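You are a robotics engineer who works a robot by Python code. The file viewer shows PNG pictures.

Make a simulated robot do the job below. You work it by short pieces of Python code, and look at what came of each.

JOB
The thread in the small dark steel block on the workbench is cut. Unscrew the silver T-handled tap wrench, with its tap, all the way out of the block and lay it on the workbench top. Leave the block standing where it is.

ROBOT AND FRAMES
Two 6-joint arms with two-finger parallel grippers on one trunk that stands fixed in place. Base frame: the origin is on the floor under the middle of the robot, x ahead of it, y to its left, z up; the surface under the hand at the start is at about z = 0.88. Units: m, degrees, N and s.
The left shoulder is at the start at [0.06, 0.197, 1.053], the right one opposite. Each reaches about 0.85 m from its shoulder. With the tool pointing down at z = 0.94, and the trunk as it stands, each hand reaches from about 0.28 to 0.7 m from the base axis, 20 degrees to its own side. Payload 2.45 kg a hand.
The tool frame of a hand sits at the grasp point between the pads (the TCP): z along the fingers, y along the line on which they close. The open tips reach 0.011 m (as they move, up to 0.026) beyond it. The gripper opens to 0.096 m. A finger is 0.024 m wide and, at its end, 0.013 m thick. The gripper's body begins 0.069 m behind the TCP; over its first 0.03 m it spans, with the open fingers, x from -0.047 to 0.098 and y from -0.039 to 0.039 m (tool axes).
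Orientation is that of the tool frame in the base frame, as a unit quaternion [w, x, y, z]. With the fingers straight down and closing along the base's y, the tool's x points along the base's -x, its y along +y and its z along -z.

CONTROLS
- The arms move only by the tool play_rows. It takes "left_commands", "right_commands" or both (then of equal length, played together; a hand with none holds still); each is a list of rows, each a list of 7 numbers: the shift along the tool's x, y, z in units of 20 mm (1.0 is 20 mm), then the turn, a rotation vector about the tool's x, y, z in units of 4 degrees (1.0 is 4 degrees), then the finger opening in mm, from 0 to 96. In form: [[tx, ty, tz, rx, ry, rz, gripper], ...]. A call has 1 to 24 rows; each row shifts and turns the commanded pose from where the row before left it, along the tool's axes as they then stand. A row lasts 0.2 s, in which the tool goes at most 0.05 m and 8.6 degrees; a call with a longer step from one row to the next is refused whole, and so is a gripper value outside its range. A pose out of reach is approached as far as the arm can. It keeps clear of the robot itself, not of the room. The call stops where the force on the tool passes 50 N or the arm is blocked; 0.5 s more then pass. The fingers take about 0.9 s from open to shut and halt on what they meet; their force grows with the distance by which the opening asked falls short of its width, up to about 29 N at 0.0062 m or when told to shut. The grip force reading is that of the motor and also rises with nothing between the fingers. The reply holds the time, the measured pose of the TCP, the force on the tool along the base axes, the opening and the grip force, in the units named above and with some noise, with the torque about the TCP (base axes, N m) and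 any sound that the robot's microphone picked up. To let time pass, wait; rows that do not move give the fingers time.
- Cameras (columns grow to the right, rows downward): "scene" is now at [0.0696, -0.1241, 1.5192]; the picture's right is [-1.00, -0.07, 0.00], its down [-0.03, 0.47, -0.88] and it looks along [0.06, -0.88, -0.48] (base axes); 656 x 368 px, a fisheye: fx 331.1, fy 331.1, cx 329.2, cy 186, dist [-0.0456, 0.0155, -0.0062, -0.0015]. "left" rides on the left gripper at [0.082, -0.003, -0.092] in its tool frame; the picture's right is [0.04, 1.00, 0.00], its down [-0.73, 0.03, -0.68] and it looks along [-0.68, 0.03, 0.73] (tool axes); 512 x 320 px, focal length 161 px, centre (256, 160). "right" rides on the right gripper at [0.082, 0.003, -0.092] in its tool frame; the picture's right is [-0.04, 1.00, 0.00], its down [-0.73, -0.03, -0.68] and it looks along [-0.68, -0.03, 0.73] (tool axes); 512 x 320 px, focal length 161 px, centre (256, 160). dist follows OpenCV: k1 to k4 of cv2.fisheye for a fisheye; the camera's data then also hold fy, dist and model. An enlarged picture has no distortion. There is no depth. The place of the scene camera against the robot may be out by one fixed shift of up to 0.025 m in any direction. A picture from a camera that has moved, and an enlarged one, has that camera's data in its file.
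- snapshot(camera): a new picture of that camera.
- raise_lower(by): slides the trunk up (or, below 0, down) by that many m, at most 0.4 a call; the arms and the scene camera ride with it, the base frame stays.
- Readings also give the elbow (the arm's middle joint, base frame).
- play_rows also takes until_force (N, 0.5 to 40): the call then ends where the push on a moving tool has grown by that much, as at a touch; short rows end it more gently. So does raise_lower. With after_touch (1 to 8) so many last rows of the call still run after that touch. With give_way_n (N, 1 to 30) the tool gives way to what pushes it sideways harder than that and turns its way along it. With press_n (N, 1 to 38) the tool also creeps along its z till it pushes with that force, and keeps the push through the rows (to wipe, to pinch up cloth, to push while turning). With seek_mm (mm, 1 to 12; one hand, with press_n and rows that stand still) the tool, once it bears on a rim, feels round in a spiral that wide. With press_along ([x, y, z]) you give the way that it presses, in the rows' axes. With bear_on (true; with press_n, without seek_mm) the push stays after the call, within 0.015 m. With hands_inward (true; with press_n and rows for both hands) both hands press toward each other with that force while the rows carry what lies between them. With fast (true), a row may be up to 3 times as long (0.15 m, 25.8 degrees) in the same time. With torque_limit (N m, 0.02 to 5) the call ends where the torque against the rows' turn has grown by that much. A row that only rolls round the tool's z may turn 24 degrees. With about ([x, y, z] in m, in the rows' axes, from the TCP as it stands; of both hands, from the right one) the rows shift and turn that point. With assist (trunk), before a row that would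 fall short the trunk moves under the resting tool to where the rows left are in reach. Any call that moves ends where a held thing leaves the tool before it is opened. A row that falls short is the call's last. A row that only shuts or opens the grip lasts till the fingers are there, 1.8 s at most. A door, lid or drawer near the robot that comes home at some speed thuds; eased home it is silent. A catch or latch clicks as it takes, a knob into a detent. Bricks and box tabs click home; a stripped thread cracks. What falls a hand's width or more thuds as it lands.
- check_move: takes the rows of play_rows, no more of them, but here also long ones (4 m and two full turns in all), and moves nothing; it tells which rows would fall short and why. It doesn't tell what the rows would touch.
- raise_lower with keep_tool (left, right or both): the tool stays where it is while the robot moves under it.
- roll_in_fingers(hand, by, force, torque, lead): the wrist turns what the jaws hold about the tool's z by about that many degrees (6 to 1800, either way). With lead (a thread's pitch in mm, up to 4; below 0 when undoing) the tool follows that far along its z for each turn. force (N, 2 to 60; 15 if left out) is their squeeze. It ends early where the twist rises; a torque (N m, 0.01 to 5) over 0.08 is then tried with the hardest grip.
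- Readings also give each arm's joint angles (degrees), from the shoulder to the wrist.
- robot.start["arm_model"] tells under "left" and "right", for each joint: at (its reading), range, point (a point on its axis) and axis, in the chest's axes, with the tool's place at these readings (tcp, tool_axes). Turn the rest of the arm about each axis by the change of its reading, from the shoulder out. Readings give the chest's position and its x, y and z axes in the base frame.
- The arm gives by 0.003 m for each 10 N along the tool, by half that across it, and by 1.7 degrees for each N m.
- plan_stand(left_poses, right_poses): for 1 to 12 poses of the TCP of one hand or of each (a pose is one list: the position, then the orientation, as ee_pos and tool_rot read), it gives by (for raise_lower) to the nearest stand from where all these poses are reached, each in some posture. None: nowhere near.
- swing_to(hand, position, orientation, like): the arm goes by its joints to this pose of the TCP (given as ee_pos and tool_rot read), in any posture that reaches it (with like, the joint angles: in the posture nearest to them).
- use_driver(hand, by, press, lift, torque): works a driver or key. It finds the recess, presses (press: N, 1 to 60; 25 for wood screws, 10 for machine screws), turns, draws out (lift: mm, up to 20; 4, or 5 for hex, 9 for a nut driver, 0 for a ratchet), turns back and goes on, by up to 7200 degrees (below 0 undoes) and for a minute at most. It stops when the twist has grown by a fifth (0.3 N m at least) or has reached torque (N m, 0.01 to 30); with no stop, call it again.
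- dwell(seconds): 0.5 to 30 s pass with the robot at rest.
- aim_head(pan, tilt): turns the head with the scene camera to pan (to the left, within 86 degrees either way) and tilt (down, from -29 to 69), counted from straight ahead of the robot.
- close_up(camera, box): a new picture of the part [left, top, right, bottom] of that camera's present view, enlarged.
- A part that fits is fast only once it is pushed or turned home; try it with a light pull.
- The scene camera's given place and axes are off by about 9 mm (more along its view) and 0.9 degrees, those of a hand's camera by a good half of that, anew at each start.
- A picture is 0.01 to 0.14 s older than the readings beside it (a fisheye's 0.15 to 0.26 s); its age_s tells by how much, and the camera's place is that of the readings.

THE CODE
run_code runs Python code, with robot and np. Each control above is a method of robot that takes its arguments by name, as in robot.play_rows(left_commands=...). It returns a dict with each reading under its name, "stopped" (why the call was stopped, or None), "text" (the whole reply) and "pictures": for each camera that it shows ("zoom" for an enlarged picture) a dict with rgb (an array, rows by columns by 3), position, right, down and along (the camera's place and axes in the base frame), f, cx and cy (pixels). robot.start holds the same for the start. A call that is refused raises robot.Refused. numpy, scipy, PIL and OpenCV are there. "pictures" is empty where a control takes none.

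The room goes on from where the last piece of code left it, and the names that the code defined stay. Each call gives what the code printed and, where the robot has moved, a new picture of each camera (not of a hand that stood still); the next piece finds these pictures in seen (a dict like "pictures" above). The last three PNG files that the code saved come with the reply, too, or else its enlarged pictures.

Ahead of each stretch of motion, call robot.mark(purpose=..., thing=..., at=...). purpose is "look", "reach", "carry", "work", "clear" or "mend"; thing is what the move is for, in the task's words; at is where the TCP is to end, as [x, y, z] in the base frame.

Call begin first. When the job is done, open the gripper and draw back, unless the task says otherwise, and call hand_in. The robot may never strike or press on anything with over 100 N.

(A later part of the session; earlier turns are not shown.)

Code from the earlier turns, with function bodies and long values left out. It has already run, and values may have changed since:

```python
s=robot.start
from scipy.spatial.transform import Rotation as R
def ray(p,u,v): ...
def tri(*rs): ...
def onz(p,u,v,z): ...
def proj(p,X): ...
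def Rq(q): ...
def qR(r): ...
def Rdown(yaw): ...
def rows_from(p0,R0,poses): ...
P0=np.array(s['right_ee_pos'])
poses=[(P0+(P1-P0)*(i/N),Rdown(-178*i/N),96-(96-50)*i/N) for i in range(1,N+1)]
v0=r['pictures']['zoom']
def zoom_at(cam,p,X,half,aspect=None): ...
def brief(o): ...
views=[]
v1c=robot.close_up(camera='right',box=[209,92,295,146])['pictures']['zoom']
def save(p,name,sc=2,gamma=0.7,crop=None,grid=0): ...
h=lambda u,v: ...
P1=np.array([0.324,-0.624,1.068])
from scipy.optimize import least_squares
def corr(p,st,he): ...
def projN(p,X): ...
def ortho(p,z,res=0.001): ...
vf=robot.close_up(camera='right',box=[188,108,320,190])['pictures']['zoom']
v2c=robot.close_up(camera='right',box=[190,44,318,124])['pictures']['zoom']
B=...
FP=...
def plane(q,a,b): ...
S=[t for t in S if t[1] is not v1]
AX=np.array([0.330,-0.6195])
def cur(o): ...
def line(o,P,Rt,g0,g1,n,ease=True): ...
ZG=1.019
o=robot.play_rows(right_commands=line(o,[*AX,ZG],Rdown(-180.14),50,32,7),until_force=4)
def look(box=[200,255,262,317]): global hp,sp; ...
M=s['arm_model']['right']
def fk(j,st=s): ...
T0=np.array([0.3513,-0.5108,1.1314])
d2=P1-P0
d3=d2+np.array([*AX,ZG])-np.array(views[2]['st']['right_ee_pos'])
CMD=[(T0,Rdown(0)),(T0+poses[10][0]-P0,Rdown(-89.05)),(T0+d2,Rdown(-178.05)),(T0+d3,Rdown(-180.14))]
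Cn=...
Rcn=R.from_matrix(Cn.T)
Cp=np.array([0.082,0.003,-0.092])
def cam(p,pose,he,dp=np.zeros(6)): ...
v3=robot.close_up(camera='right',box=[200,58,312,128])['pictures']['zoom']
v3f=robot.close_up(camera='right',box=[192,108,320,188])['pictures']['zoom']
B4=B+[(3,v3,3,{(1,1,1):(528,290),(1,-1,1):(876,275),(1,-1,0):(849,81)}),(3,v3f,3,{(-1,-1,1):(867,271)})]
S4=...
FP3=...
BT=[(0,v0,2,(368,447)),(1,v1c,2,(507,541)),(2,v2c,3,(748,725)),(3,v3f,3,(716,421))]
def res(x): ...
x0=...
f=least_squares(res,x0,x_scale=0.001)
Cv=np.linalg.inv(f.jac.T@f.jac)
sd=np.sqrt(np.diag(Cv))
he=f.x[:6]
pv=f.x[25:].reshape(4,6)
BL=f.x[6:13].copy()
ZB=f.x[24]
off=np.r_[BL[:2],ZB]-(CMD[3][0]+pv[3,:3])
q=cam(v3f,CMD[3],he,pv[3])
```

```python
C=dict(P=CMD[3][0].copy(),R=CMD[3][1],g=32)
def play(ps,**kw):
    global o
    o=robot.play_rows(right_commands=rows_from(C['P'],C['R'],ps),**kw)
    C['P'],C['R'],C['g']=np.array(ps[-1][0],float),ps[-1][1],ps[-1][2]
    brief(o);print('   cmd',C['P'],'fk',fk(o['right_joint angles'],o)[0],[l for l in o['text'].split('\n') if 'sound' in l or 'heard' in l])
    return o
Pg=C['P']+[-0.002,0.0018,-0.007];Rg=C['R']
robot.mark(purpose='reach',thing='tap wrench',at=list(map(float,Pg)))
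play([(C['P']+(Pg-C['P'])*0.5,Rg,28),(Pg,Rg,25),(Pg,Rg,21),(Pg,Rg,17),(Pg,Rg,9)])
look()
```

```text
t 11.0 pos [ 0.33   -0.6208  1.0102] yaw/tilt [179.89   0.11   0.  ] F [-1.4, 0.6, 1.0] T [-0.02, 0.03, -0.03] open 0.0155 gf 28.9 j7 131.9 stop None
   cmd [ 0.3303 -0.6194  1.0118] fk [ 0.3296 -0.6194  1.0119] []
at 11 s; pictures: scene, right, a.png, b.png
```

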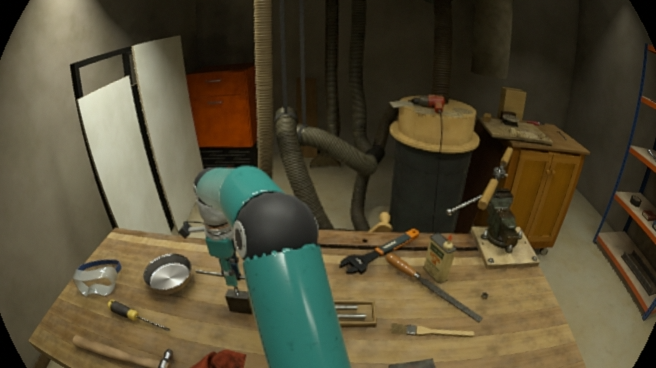

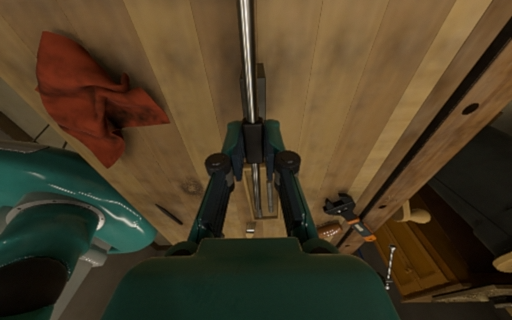

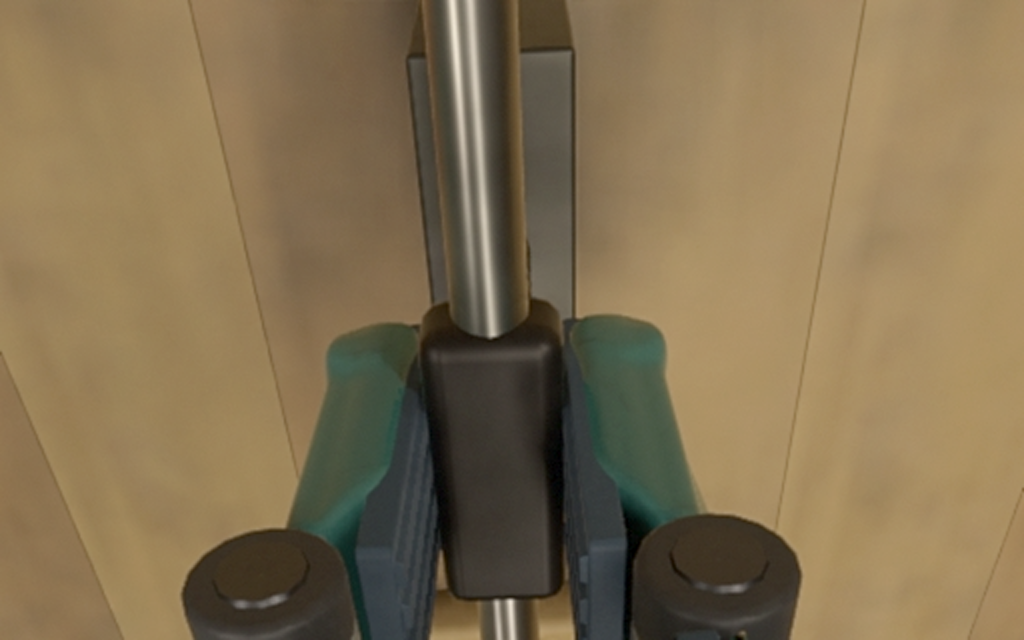

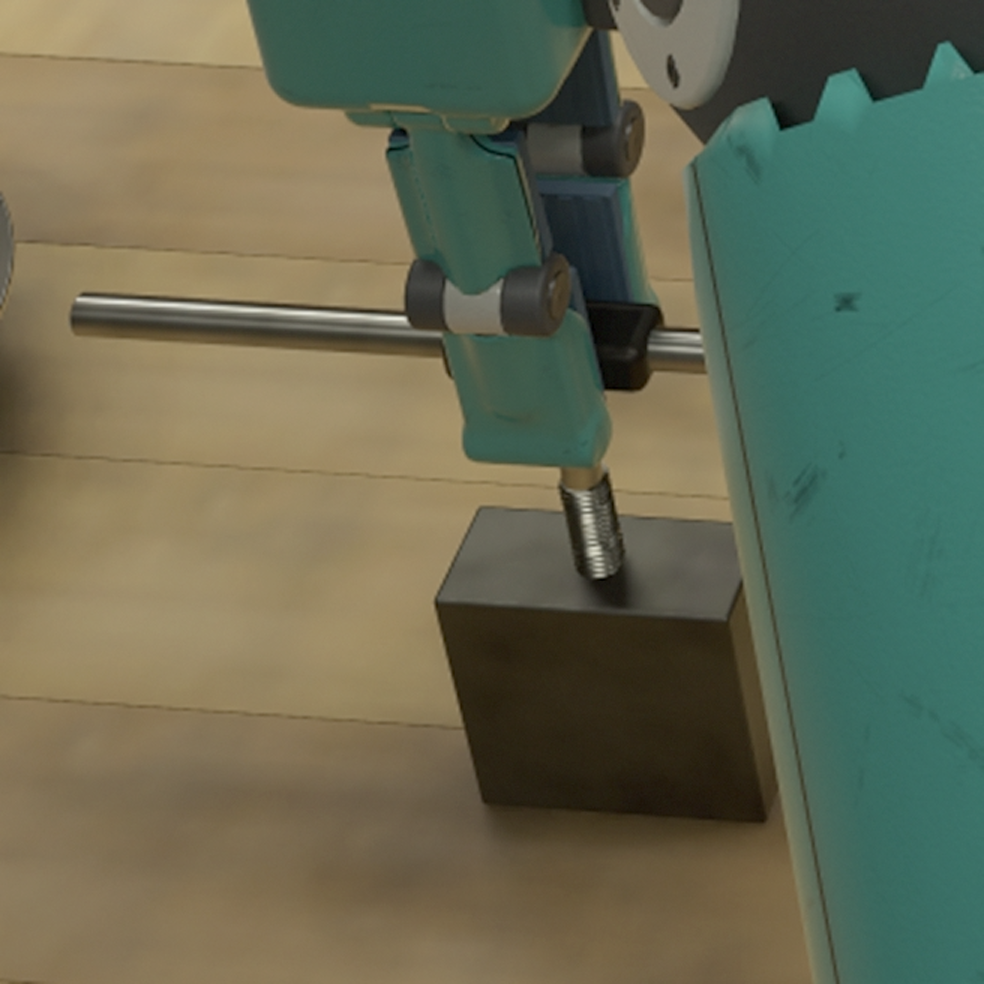

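```python
sp_ref=sp;hp_ref=hp
Y0w=-180.14
robot.mark(purpose='work',thing='tap wrench',at=list(map(float,Pg)))
play([(Pg,Rdown(Y0w+a),9) for a in (3,9,16)])
look()
```

```text
t 12.0 pos [ 0.3305 -0.6209  1.0103] yaw/tilt [-164.13    0.18   -0.37] F [-0.6, -1.8, 0.3] T [-0.07, -0.05, -0.04] open 0.0155 gf 28.9 j7 116.3 stop None
   cmd [ 0.3303 -0.6194  1.0118] fk [ 0.3298 -0.6197  1.0118] []
at 12 s; pictures: scene, right, a.png, b.png
```

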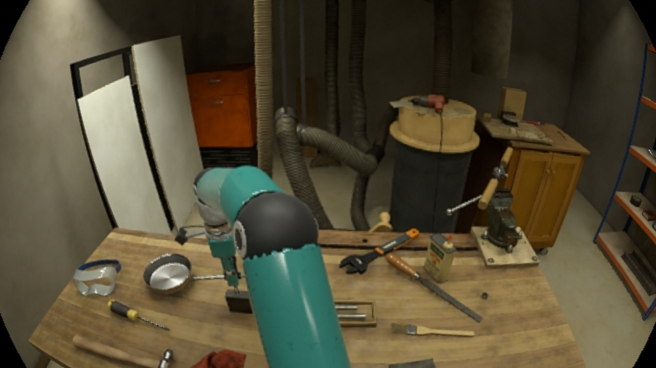

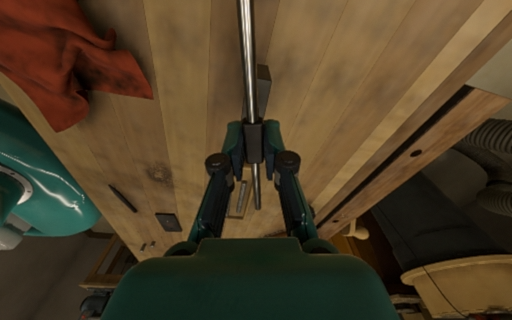

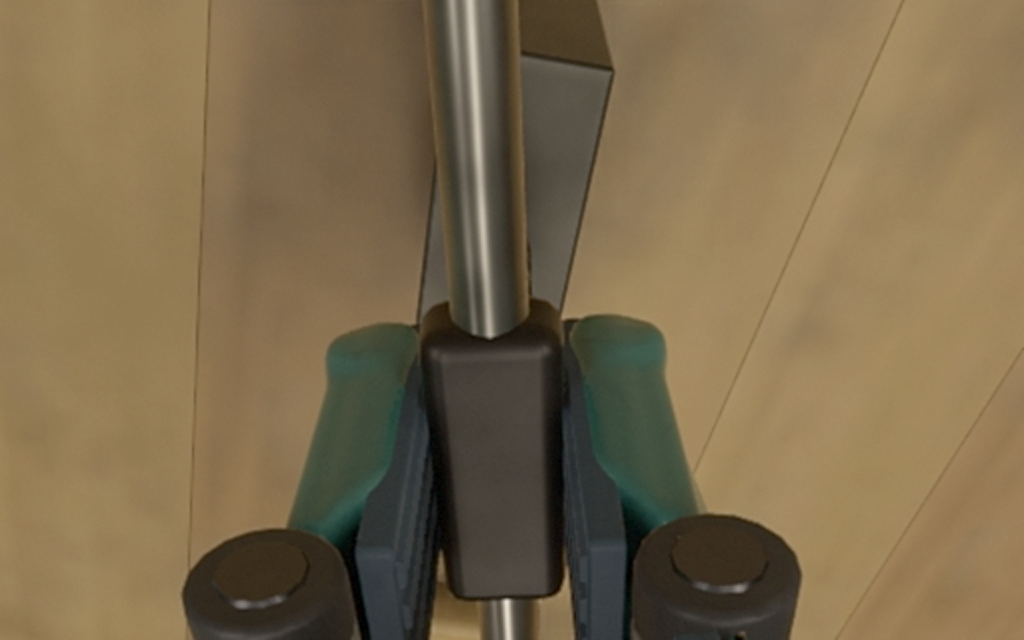

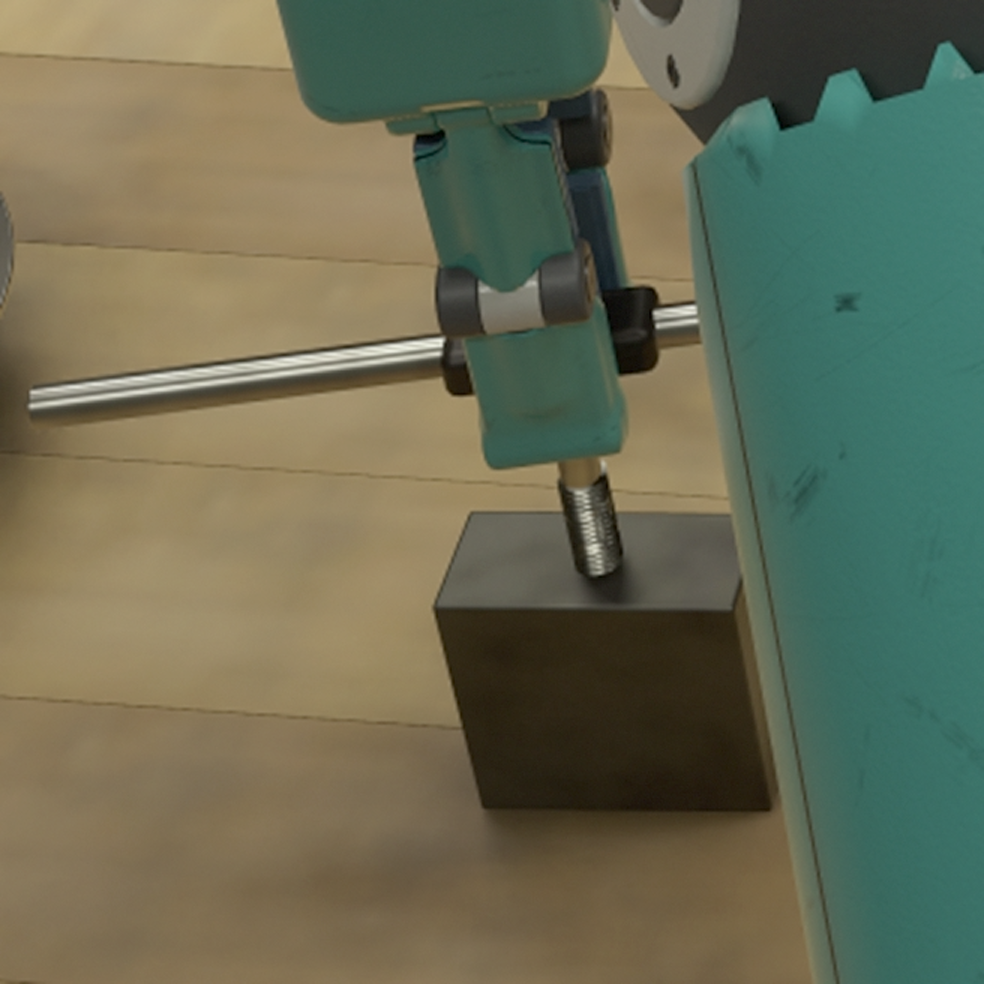

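```python
SO={(1,1,1):(435,600),(-1,1,1):(727,618),(1,-1,1):(480,506),(1,1,0):(483,802),(-1,1,0):(765,821)}
def bc(k,b): return np.array([b[0],b[1],BL[2]])+R.from_euler('z',b[2]).apply([k[0]*BL[4]/2,k[1]*BL[5]/2,k[2]*BL[6]])
def scam(p,x):
    dR=R.from_rotvec(x[3:6]);return dict(p,position=p['position']+x[:3],right=dR.apply(p['right']),down=dR.apply(p['down']),along=dR.apply(p['along']))
b0=np.array([BL[0],BL[1],BL[3]])
g=least_squares(lambda x:np.r_[np.concatenate([projN(scam(sp_ref,x),bc(k,b0))-np.array(uv)/1.5 for k,uv in SO.items()]),x[:3]/0.012,x[3:]/0.01],np.zeros(6),x_scale=0.001)
SX=g.x;print(SX,np.round(g.fun,1))
SQ=scam(sp_ref,SX)
def blockpose(ob):
    g=least_squares(lambda b:np.concatenate([projN(SQ,bc(k,b))-np.array(uv)/1.5 for k,uv in ob.items()]),b0,x_scale=0.001)
    print('block',g.x[:2],'yaw',round(np.degrees(g.x[2]),1),np.round(g.fun,1));return g.x
blockpose({(1,1,1):(433,608),(-1,1,1):(732,609),(1,-1,1):(470,512),(1,1,0):(482,808),(-1,1,0):(770,811)})
Pp=Pg+[0,0,-0.003]
play([(Pg+[0,0,-0.0015],Rdown(Y0w+16),9),(Pp,Rdown(Y0w+16),9)]+[(Pp,Rdown(Y0w+a),9) for a in (18,24,32)])
look()
```

```text
[ 0.0007  0.0096 -0.0012  0.0025 -0.0043  0.0055] [-0.1  0.2  0.3  0.2 -0.  -0.3 -0.1  0.2 -0.2 -0.3  0.1  0.8 -0.1  0.3
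 -0.4  0.5]
block [ 0.3308 -0.6204] yaw 3.8 [ 0.3 -0.5  0.2 -0.2  0.4 -0.1 -0.3  0.9 -0.5 -0.1]
t 13.5 pos [ 0.3314 -0.6197  1.0109] yaw/tilt [-148.42    0.13   -0.39] F [1.0, -2.0, 4.1] T [-0.21, 0.06, 0.0] open 0.0155 gf 28.3 j7 100.5 stop None
   cmd [ 0.3303 -0.6194  1.0088] fk [ 0.3298 -0.6189  1.0123] []
at 13 s; pictures: scene, right, a.png, b.png
```

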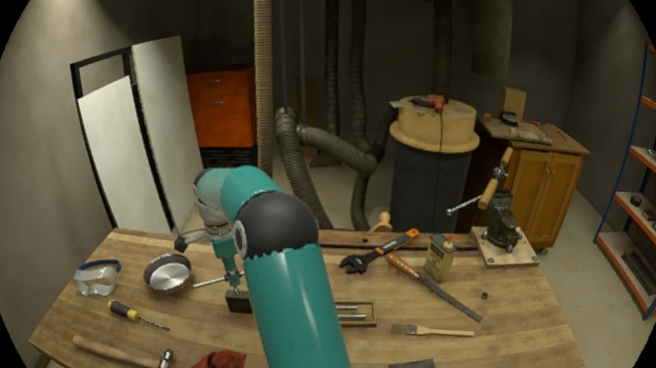

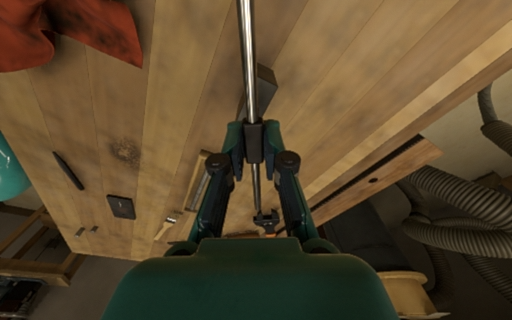

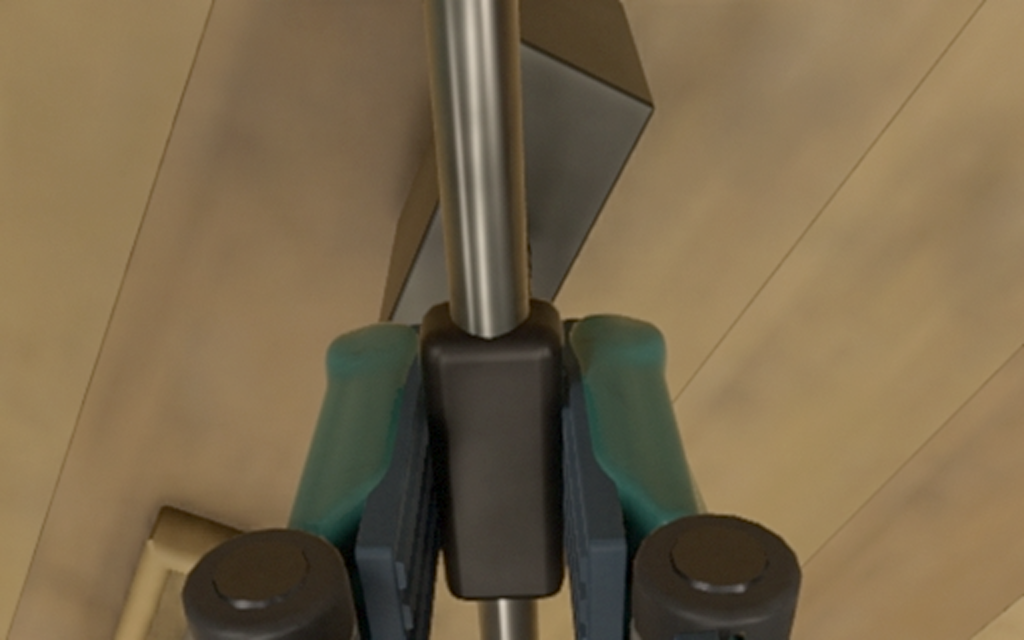

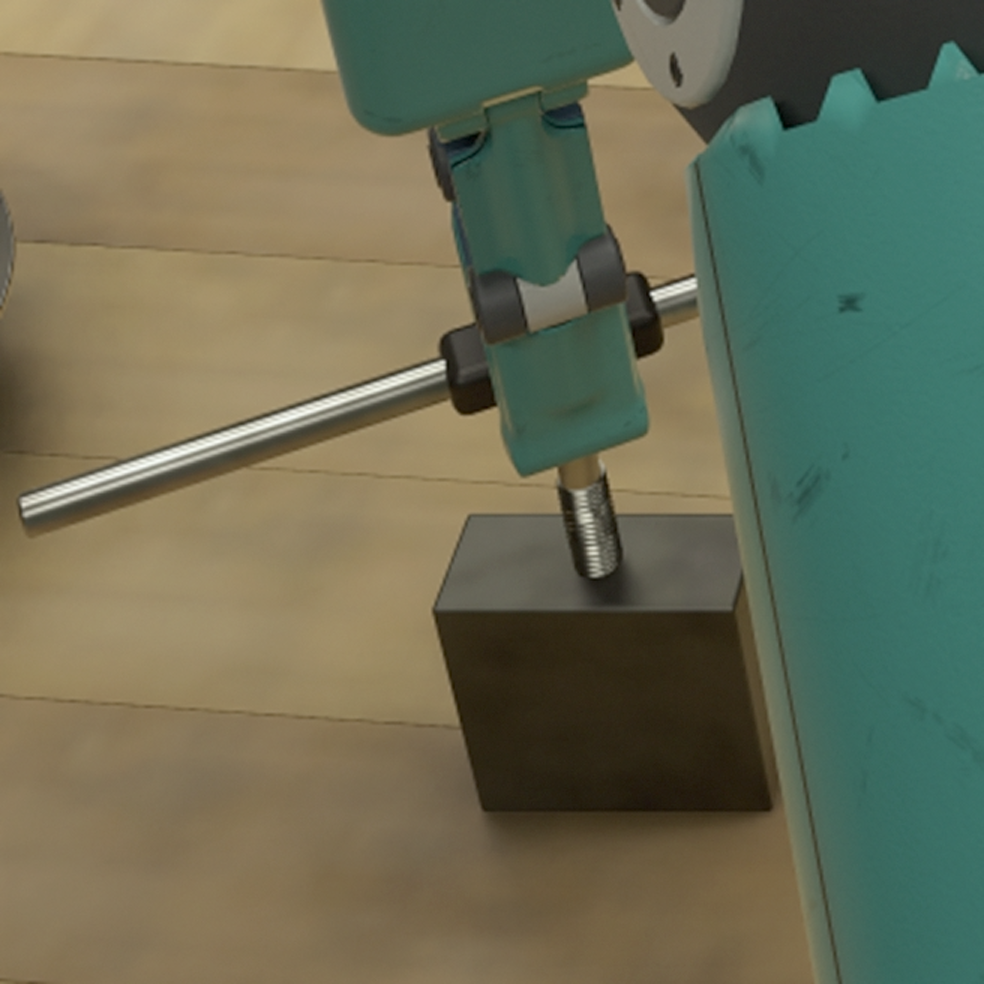

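```python
from scipy.ndimage import map_coordinates,gaussian_filter
from scipy.optimize import minimize
ED=[((1,1,1),(1,1,0),0.05,0.95),((1,1,0),(-1,1,0),0.05,0.85),((1,-1,1),(1,1,1),0.1,0.9),((-1,-1,1),(1,-1,1),0.75,0.97)]
def autoblock(p,bi):
    G=np.log(p['rgb'][...,0].astype(float)+8)
    def sc(b,Gs,d):
        t=0
        for a,c,t0,t1 in ED:
            A,Bb=projN(SQ,bc(a,b)),projN(SQ,bc(c,b));e=(Bb-A)/np.linalg.norm(Bb-A);n=np.array([-e[1],e[0]])
            pts=A+np.linspace(t0,t1,25)[:,None]*(Bb-A)-0.5
            t+=np.mean(map_coordinates(Gs,(pts+d*n).T[::-1],order=1)-map_coordinates(Gs,(pts-d*n).T[::-1],order=1))
        return -t
    best=None;S_=np.array([0.001,0.001,0.02])
    for dy in(0,0.15,0.35,-0.15):
        b=bi+[0,0,dy]
        for sg in(5,1.2):
            Gs=gaussian_filter(G,sg)
            m=minimize(lambda u:sc(b+u*S_,Gs,sg*1.3),np.zeros(3),method='Nelder-Mead',options=dict(initial_simplex=np.r_[np.zeros((1,3)),np.eye(3)]))
            b=b+m.x*S_
        if best is None or m.fun<best[0]: best=(m.fun,b)
    print('block',best[1][:2],'yaw',round(np.degrees(best[1][2]),1),'score',round(-best[0],2));return best[1]
autoblock(sp_ref,b0);bk=autoblock(sp,b0)
def turn(P,a0,a1,n,g=9):
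    p0=C['P'].copy();ps=[]
    for i in range(1,n+1):
        t=i/n;u=0.5*t+0.5*(0.5-0.5*np.cos(np.pi*t))
        ps.append((p0+(P-p0)*t,Rdown(Y0w+a0+(a1-a0)*u),g))
    return ps
Pp=Pg+[0,-0.0005,-0.004]
play(turn(Pp,32,90,5));look();b1=autoblock(sp,bk)
save(sp,'c.png',sc=1.5)
if abs(np.degrees(b1[2]-bk[2]))<3:
    play(turn(Pp,90,180,7));look();b1=autoblock(sp,b1)
bk=b1
```

```text
block [ 0.3304 -0.6197] yaw -1.1 score 2.12
block [ 0.3309 -0.6201] yaw 3.9 score 2.16
t 14.9 pos [ 0.3318 -0.62    1.0111] yaw/tilt [-90.32  -0.16  -0.16] F [3.6, -0.2, 6.9] T [0.05, 0.07, 0.01] open 0.0155 gf 28.2 j7 42.0 stop None
   cmd [ 0.3303 -0.6199  1.0078] fk [ 0.3297 -0.6199  1.0127] []
block [ 0.3268 -0.6083] yaw 31.2 score 1.53
at 15 s; pictures: scene, right, a.png, b.png, c.png
```

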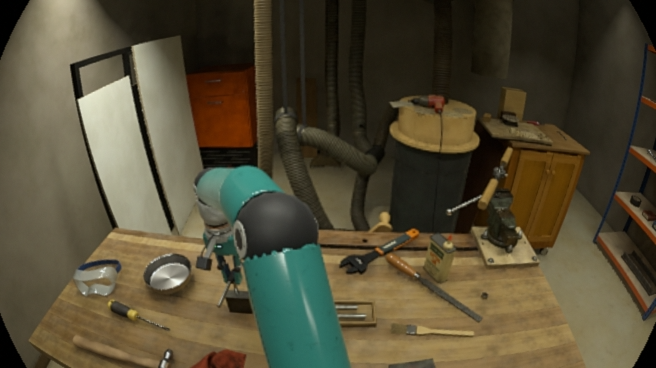

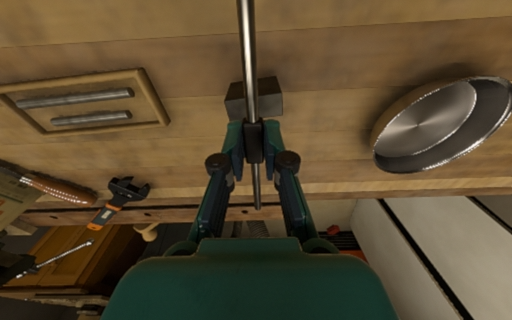

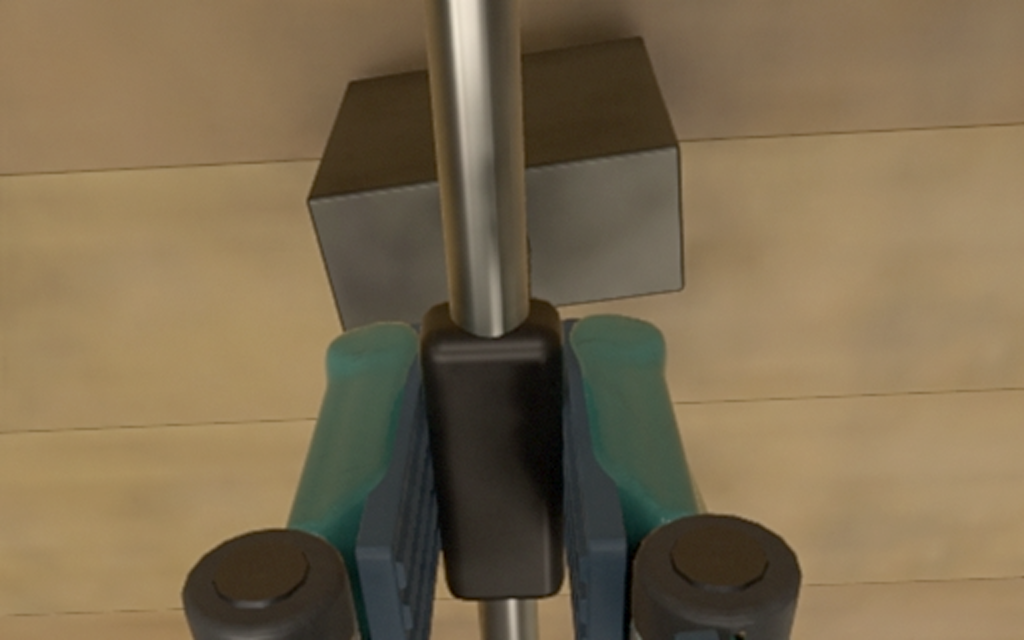

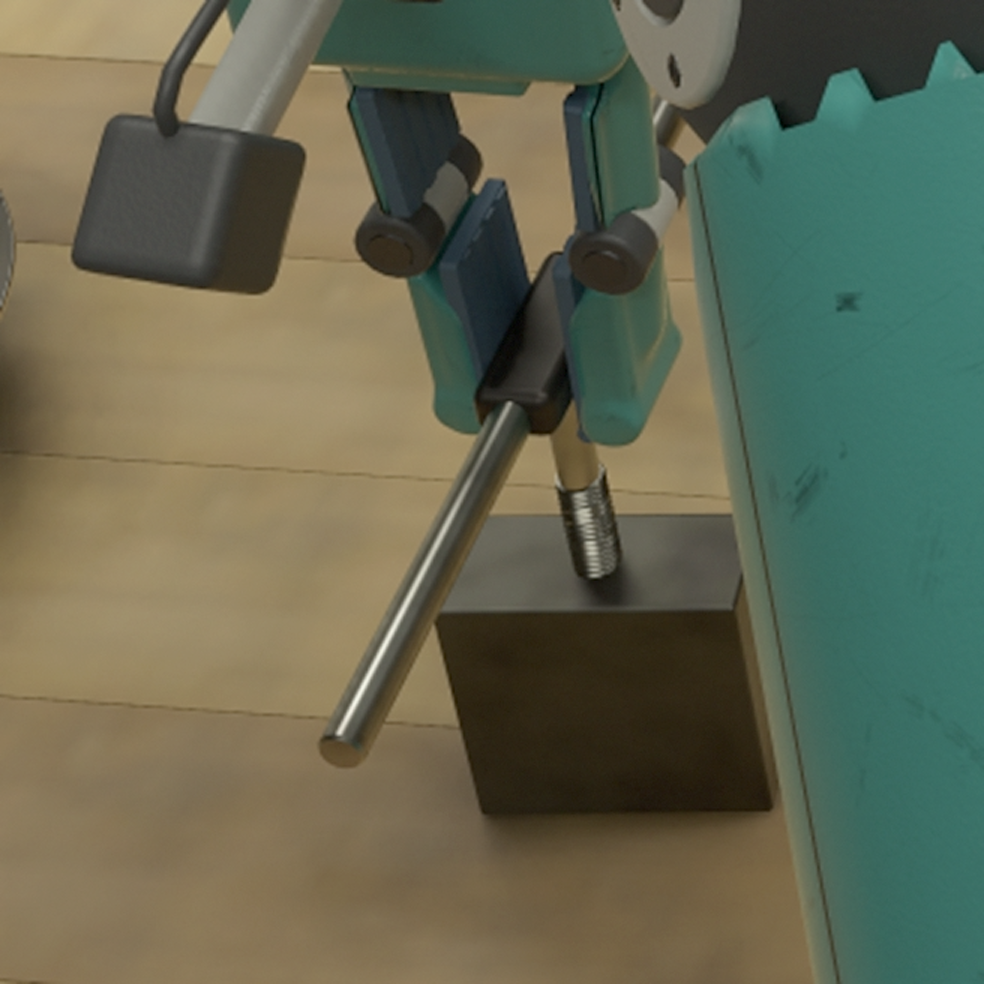

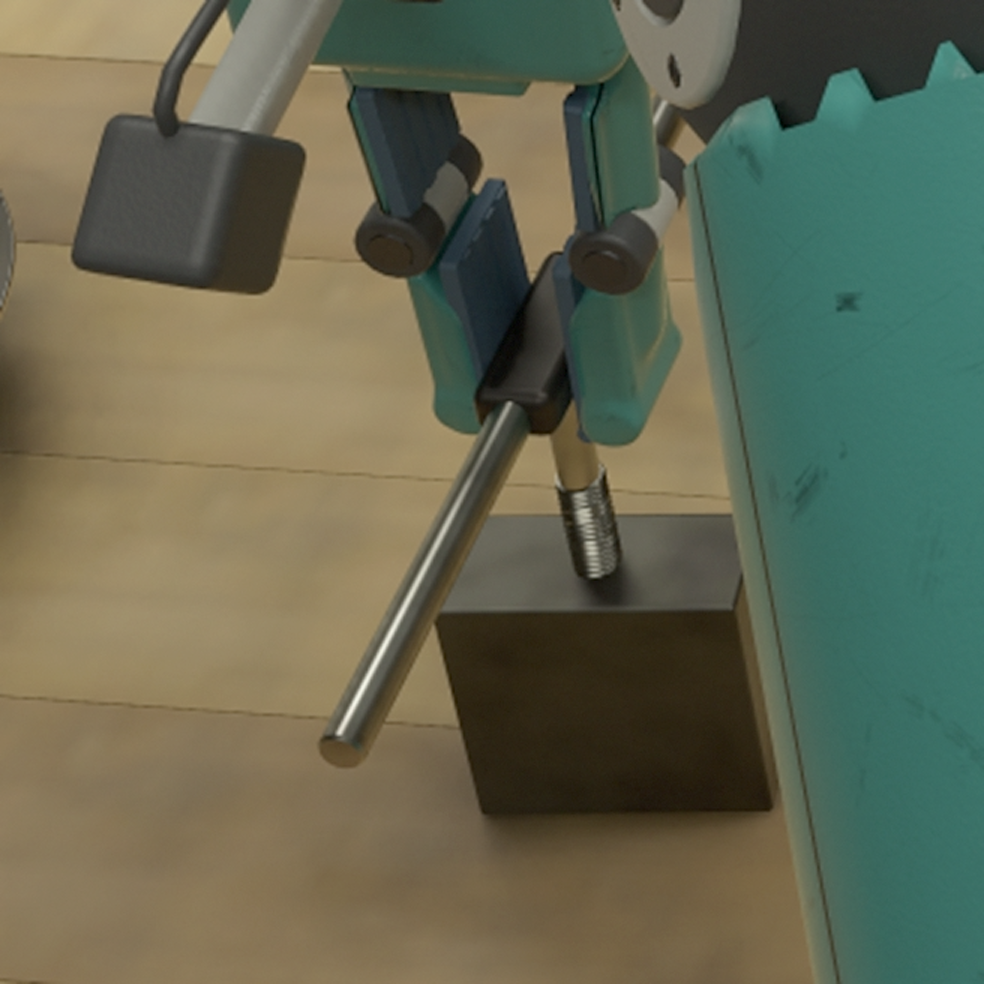

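```python
Pp=Pg+[0.0007,-0.0005,-0.004]
play(turn(Pp,90,180,6));look();bk=autoblock(sp,bk)
```

```text
t 16.5 pos [ 0.3311 -0.6191  1.0121] yaw/tilt [-0.23 -0.23 -0.  ] F [0.7, -0.6, 8.2] T [0.11, 0.09, 0.04] open 0.0155 gf 29.2 j7 -48.1 stop None
   cmd [ 0.331  -0.6199  1.0078] fk [ 0.3311 -0.6187  1.0126] []
block [ 0.3264 -0.6072] yaw 30.9 score 1.53
at 16 s; pictures: scene, right, a.png, b.png
```

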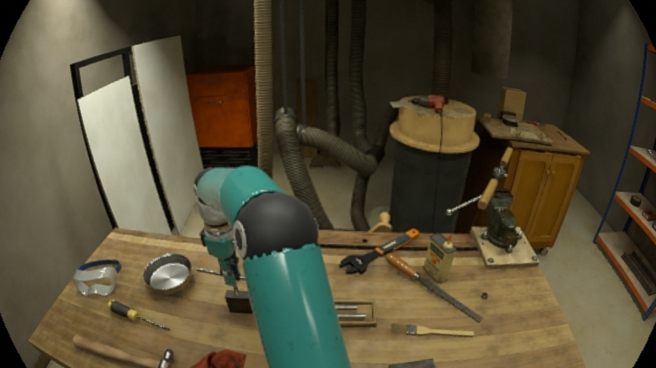

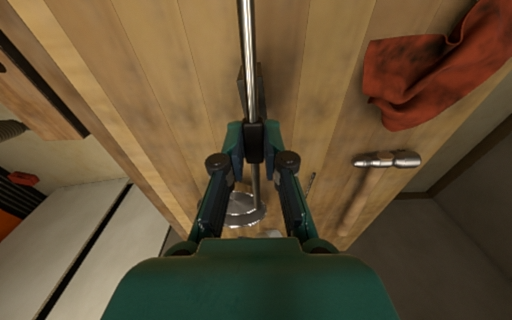

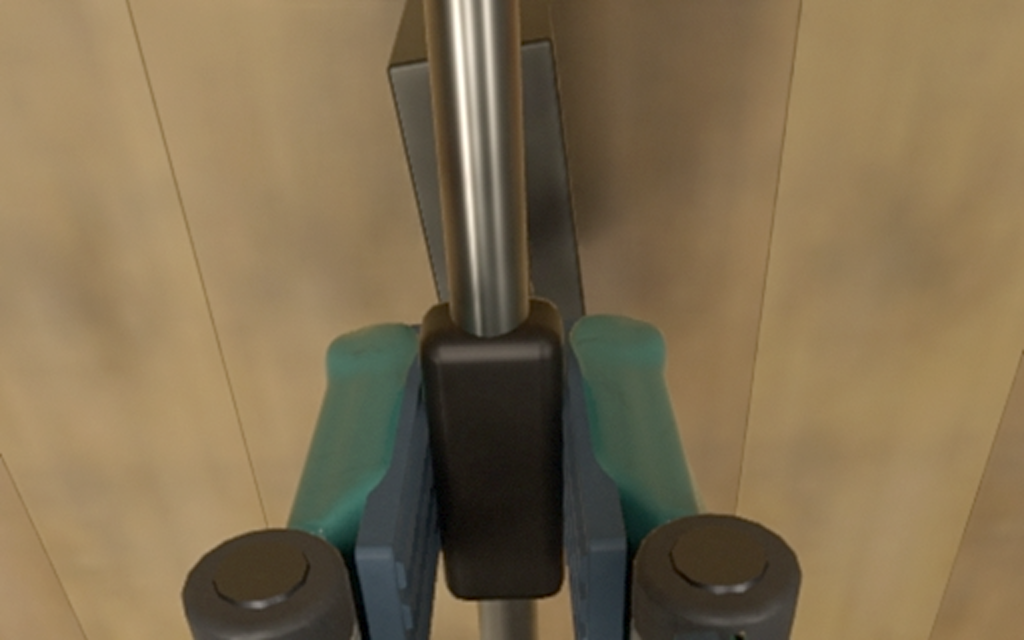

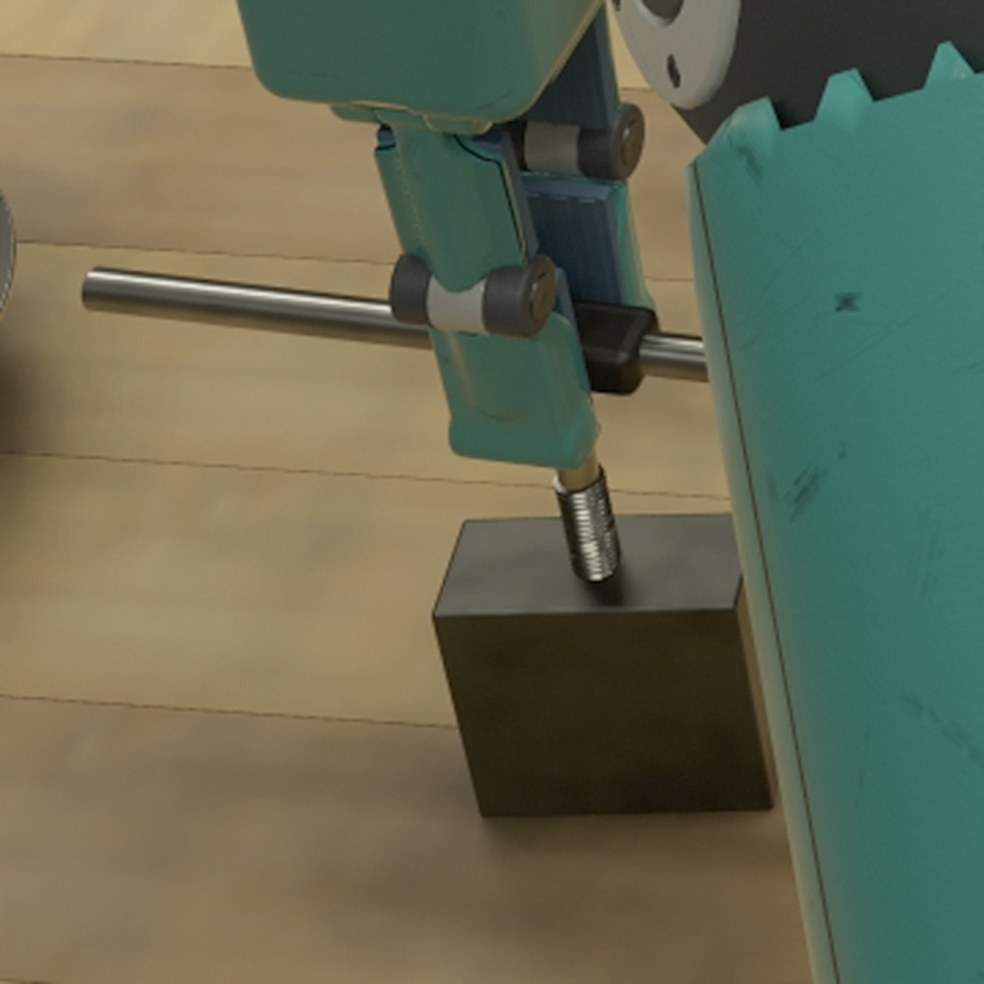

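```python
ED=[((1,1,1),(1,1,0),0.25,0.95),((1,1,0),(-1,1,0),0.05,0.45),((1,1,0),(-1,1,0),0.5,0.9),((-1,-1,1),(1,-1,1),0.12,0.3)]
def autoblock(p,bi):
    G=np.log(p['rgb'][...,0].astype(float)+8)
    def sc(b,Gs,d):
        t=0
        for a,c,t0,t1 in ED:
            A,Bb=projN(SQ,bc(a,b)),projN(SQ,bc(c,b));e=(Bb-A)/np.linalg.norm(Bb-A);n=np.array([-e[1],e[0]])
            pts=A+np.linspace(t0,t1,25)[:,None]*(Bb-A)-0.5
            t+=np.mean(map_coordinates(Gs,(pts+d*n).T[::-1],order=1)-map_coordinates(Gs,(pts-d*n).T[::-1],order=1))
        return -t
    S_=np.array([0.001,0.001,0.02]);b=np.array(bi,float)
    for sg in(3,1.2):
        Gs=gaussian_filter(G,sg)
        m=minimize(lambda u:sc(b+u*S_,Gs,sg*1.3),np.zeros(3),method='Nelder-Mead',options=dict(initial_simplex=np.r_[np.zeros((1,3)),0.5*np.eye(3)]))
        b=b+m.x*S_
    print('block',b[:2],'yaw',round(np.degrees(b[2]),1),'score',round(-m.fun,2));return b
autoblock(sp_ref,b0)
bk=autoblock(sp,np.array([0.3309,-0.6201,0.07]))
Pp=Pg+[0.0009,-0.0003,-0.0045]
play(turn(Pp,180,270,6))
Pu=Pg+[0.0009,0.0,0.0011+0.0025]
play([((Pp+Pu)/2,C['R'],9)]+[(Pu,C['R'],9)]*4)
look();bk=autoblock(sp,bk)
```

```text
block [ 0.33   -0.6195] yaw 0.2 score 2.05
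block [ 0.3307 -0.6194] yaw 6.2 score 2.13
t 18.0 pos [ 0.3307 -0.6188  1.0124] yaw/tilt [89.84 -0.16  0.16] F [0.3, 1.6, 10.1] T [0.07, 0.09, 0.0] open 0.0155 gf 29.1 j7 -138.3 stop None
   cmd [ 0.3312 -0.6197  1.0073] fk [ 0.3309 -0.6193  1.0134] []
t 19.0 pos [ 0.3305 -0.6212  1.0113] yaw/tilt [89.84 -0.    0.32] F [-0.5, -0.7, -7.1] T [0.04, 0.0, -0.01] open 0.0155 gf 29.4 j7 -138.5 stop None
   cmd [ 0.3312 -0.6194  1.0154] fk [ 0.3309 -0.6212  1.0147] []
block [ 0.3304 -0.6206] yaw 8.3 score 2.05
at 19 s; pictures: scene, right, a.png, b.png
```

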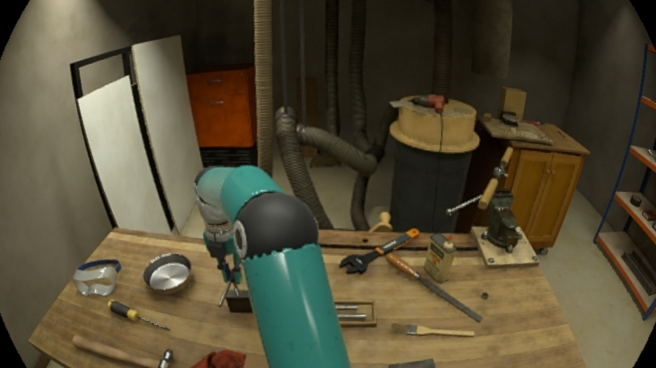

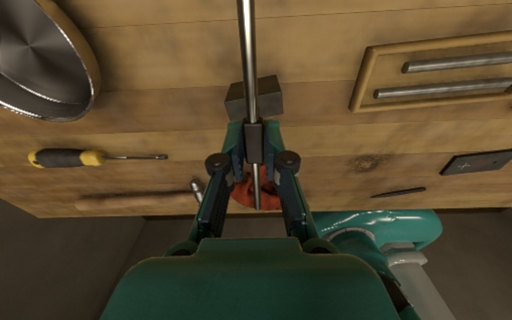

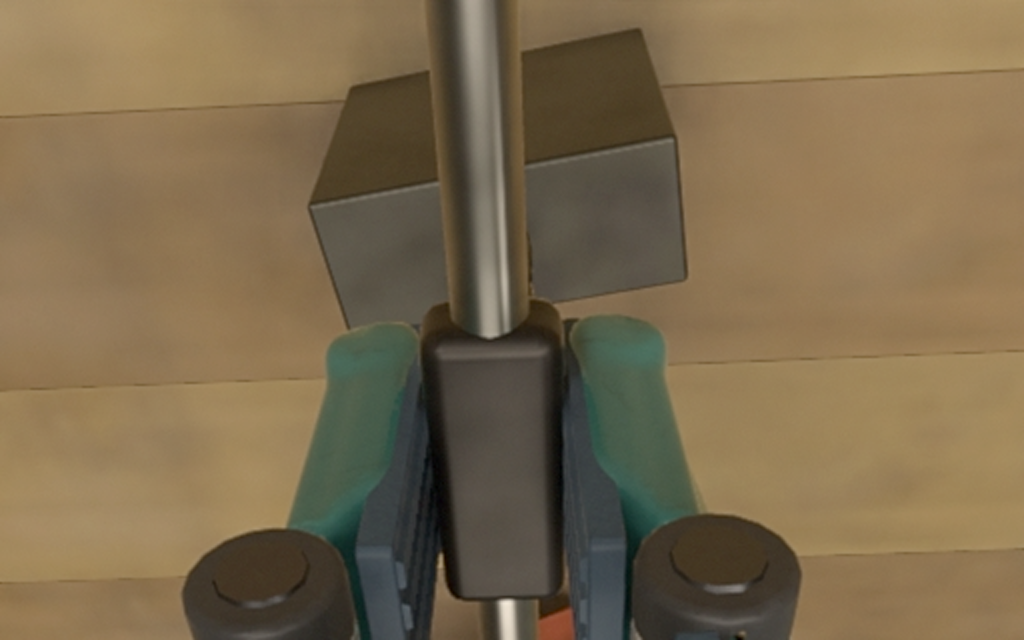

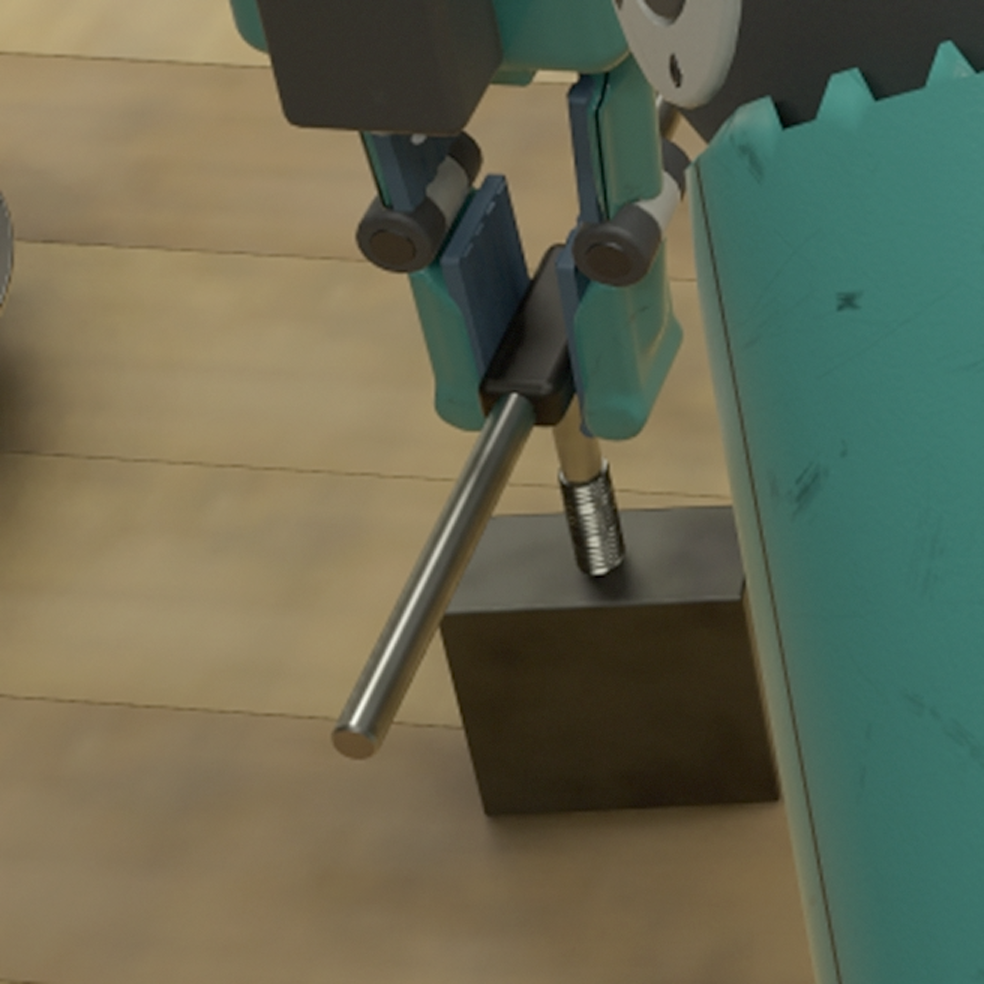

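```python
Pn=np.array([0.3312,-0.6194,1.0124])
robot.mark(purpose='mend',thing='steel block',at=list(map(float,Pn)))
play([(Pu,Rdown(Y0w+266),9),(Pu,Rdown(Y0w+262),9),(Pu,Rdown(Y0w+261),9),(Pn,Rdown(Y0w+261),9)])
look();bk=autoblock(sp,bk-[0,0,0.1]);save(sp,'c.png',sc=1.5)
def rewind(P,a,Pnew):
    prof=[(0,0,36),(8,0,46),(18,5,46),(25,18,46),(27,38,46),(27,59,46),(27,80,46),(27,101,46),(27,122,46),(27,143,46),(25,162,46),(18,175,42),(8,180,32),(0,180,24)]
    return [(P+(Pnew-P)*(da/180)+[0,0,dz/1000],Rdown(Y0w+a-da),g) for dz,da,g in prof]
P2=Pn+[-0.0004,0,0.0005]
robot.mark(purpose='reach',thing='tap wrench',at=list(map(float,P2)))
play(rewind(Pn,261,P2))
look();bk=autoblock(sp,bk)
```

```text
t 20.1 pos [ 0.3305 -0.6207  1.0113] yaw/tilt [80.67 -0.16 -0.01] F [0.2, -0.9, -0.6] T [0.04, -0.12, 0.02] open 0.0155 gf 28.9 j7 -129.0 stop None
   cmd [ 0.3312 -0.6194  1.0124] fk [ 0.3307 -0.6209  1.0148] []
block [ 0.3303 -0.621 ] yaw 1.0 score 2.01
Traceback (most recent call last):
  File "code21", line 11, in <module>
    play(rewind(Pn,261,P2))
    ~~~~^^^^^^^^^^^^^^^^^^^
  File "code15", line 5, in play
    o=robot.play_rows(right_commands=rows_from(C['P'],C['R'],ps),**kw)
Refused: row 4 steps farther than a row can; nothing moved
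at 20 s; pictures: scene, right, a.png, b.png, c.png
```

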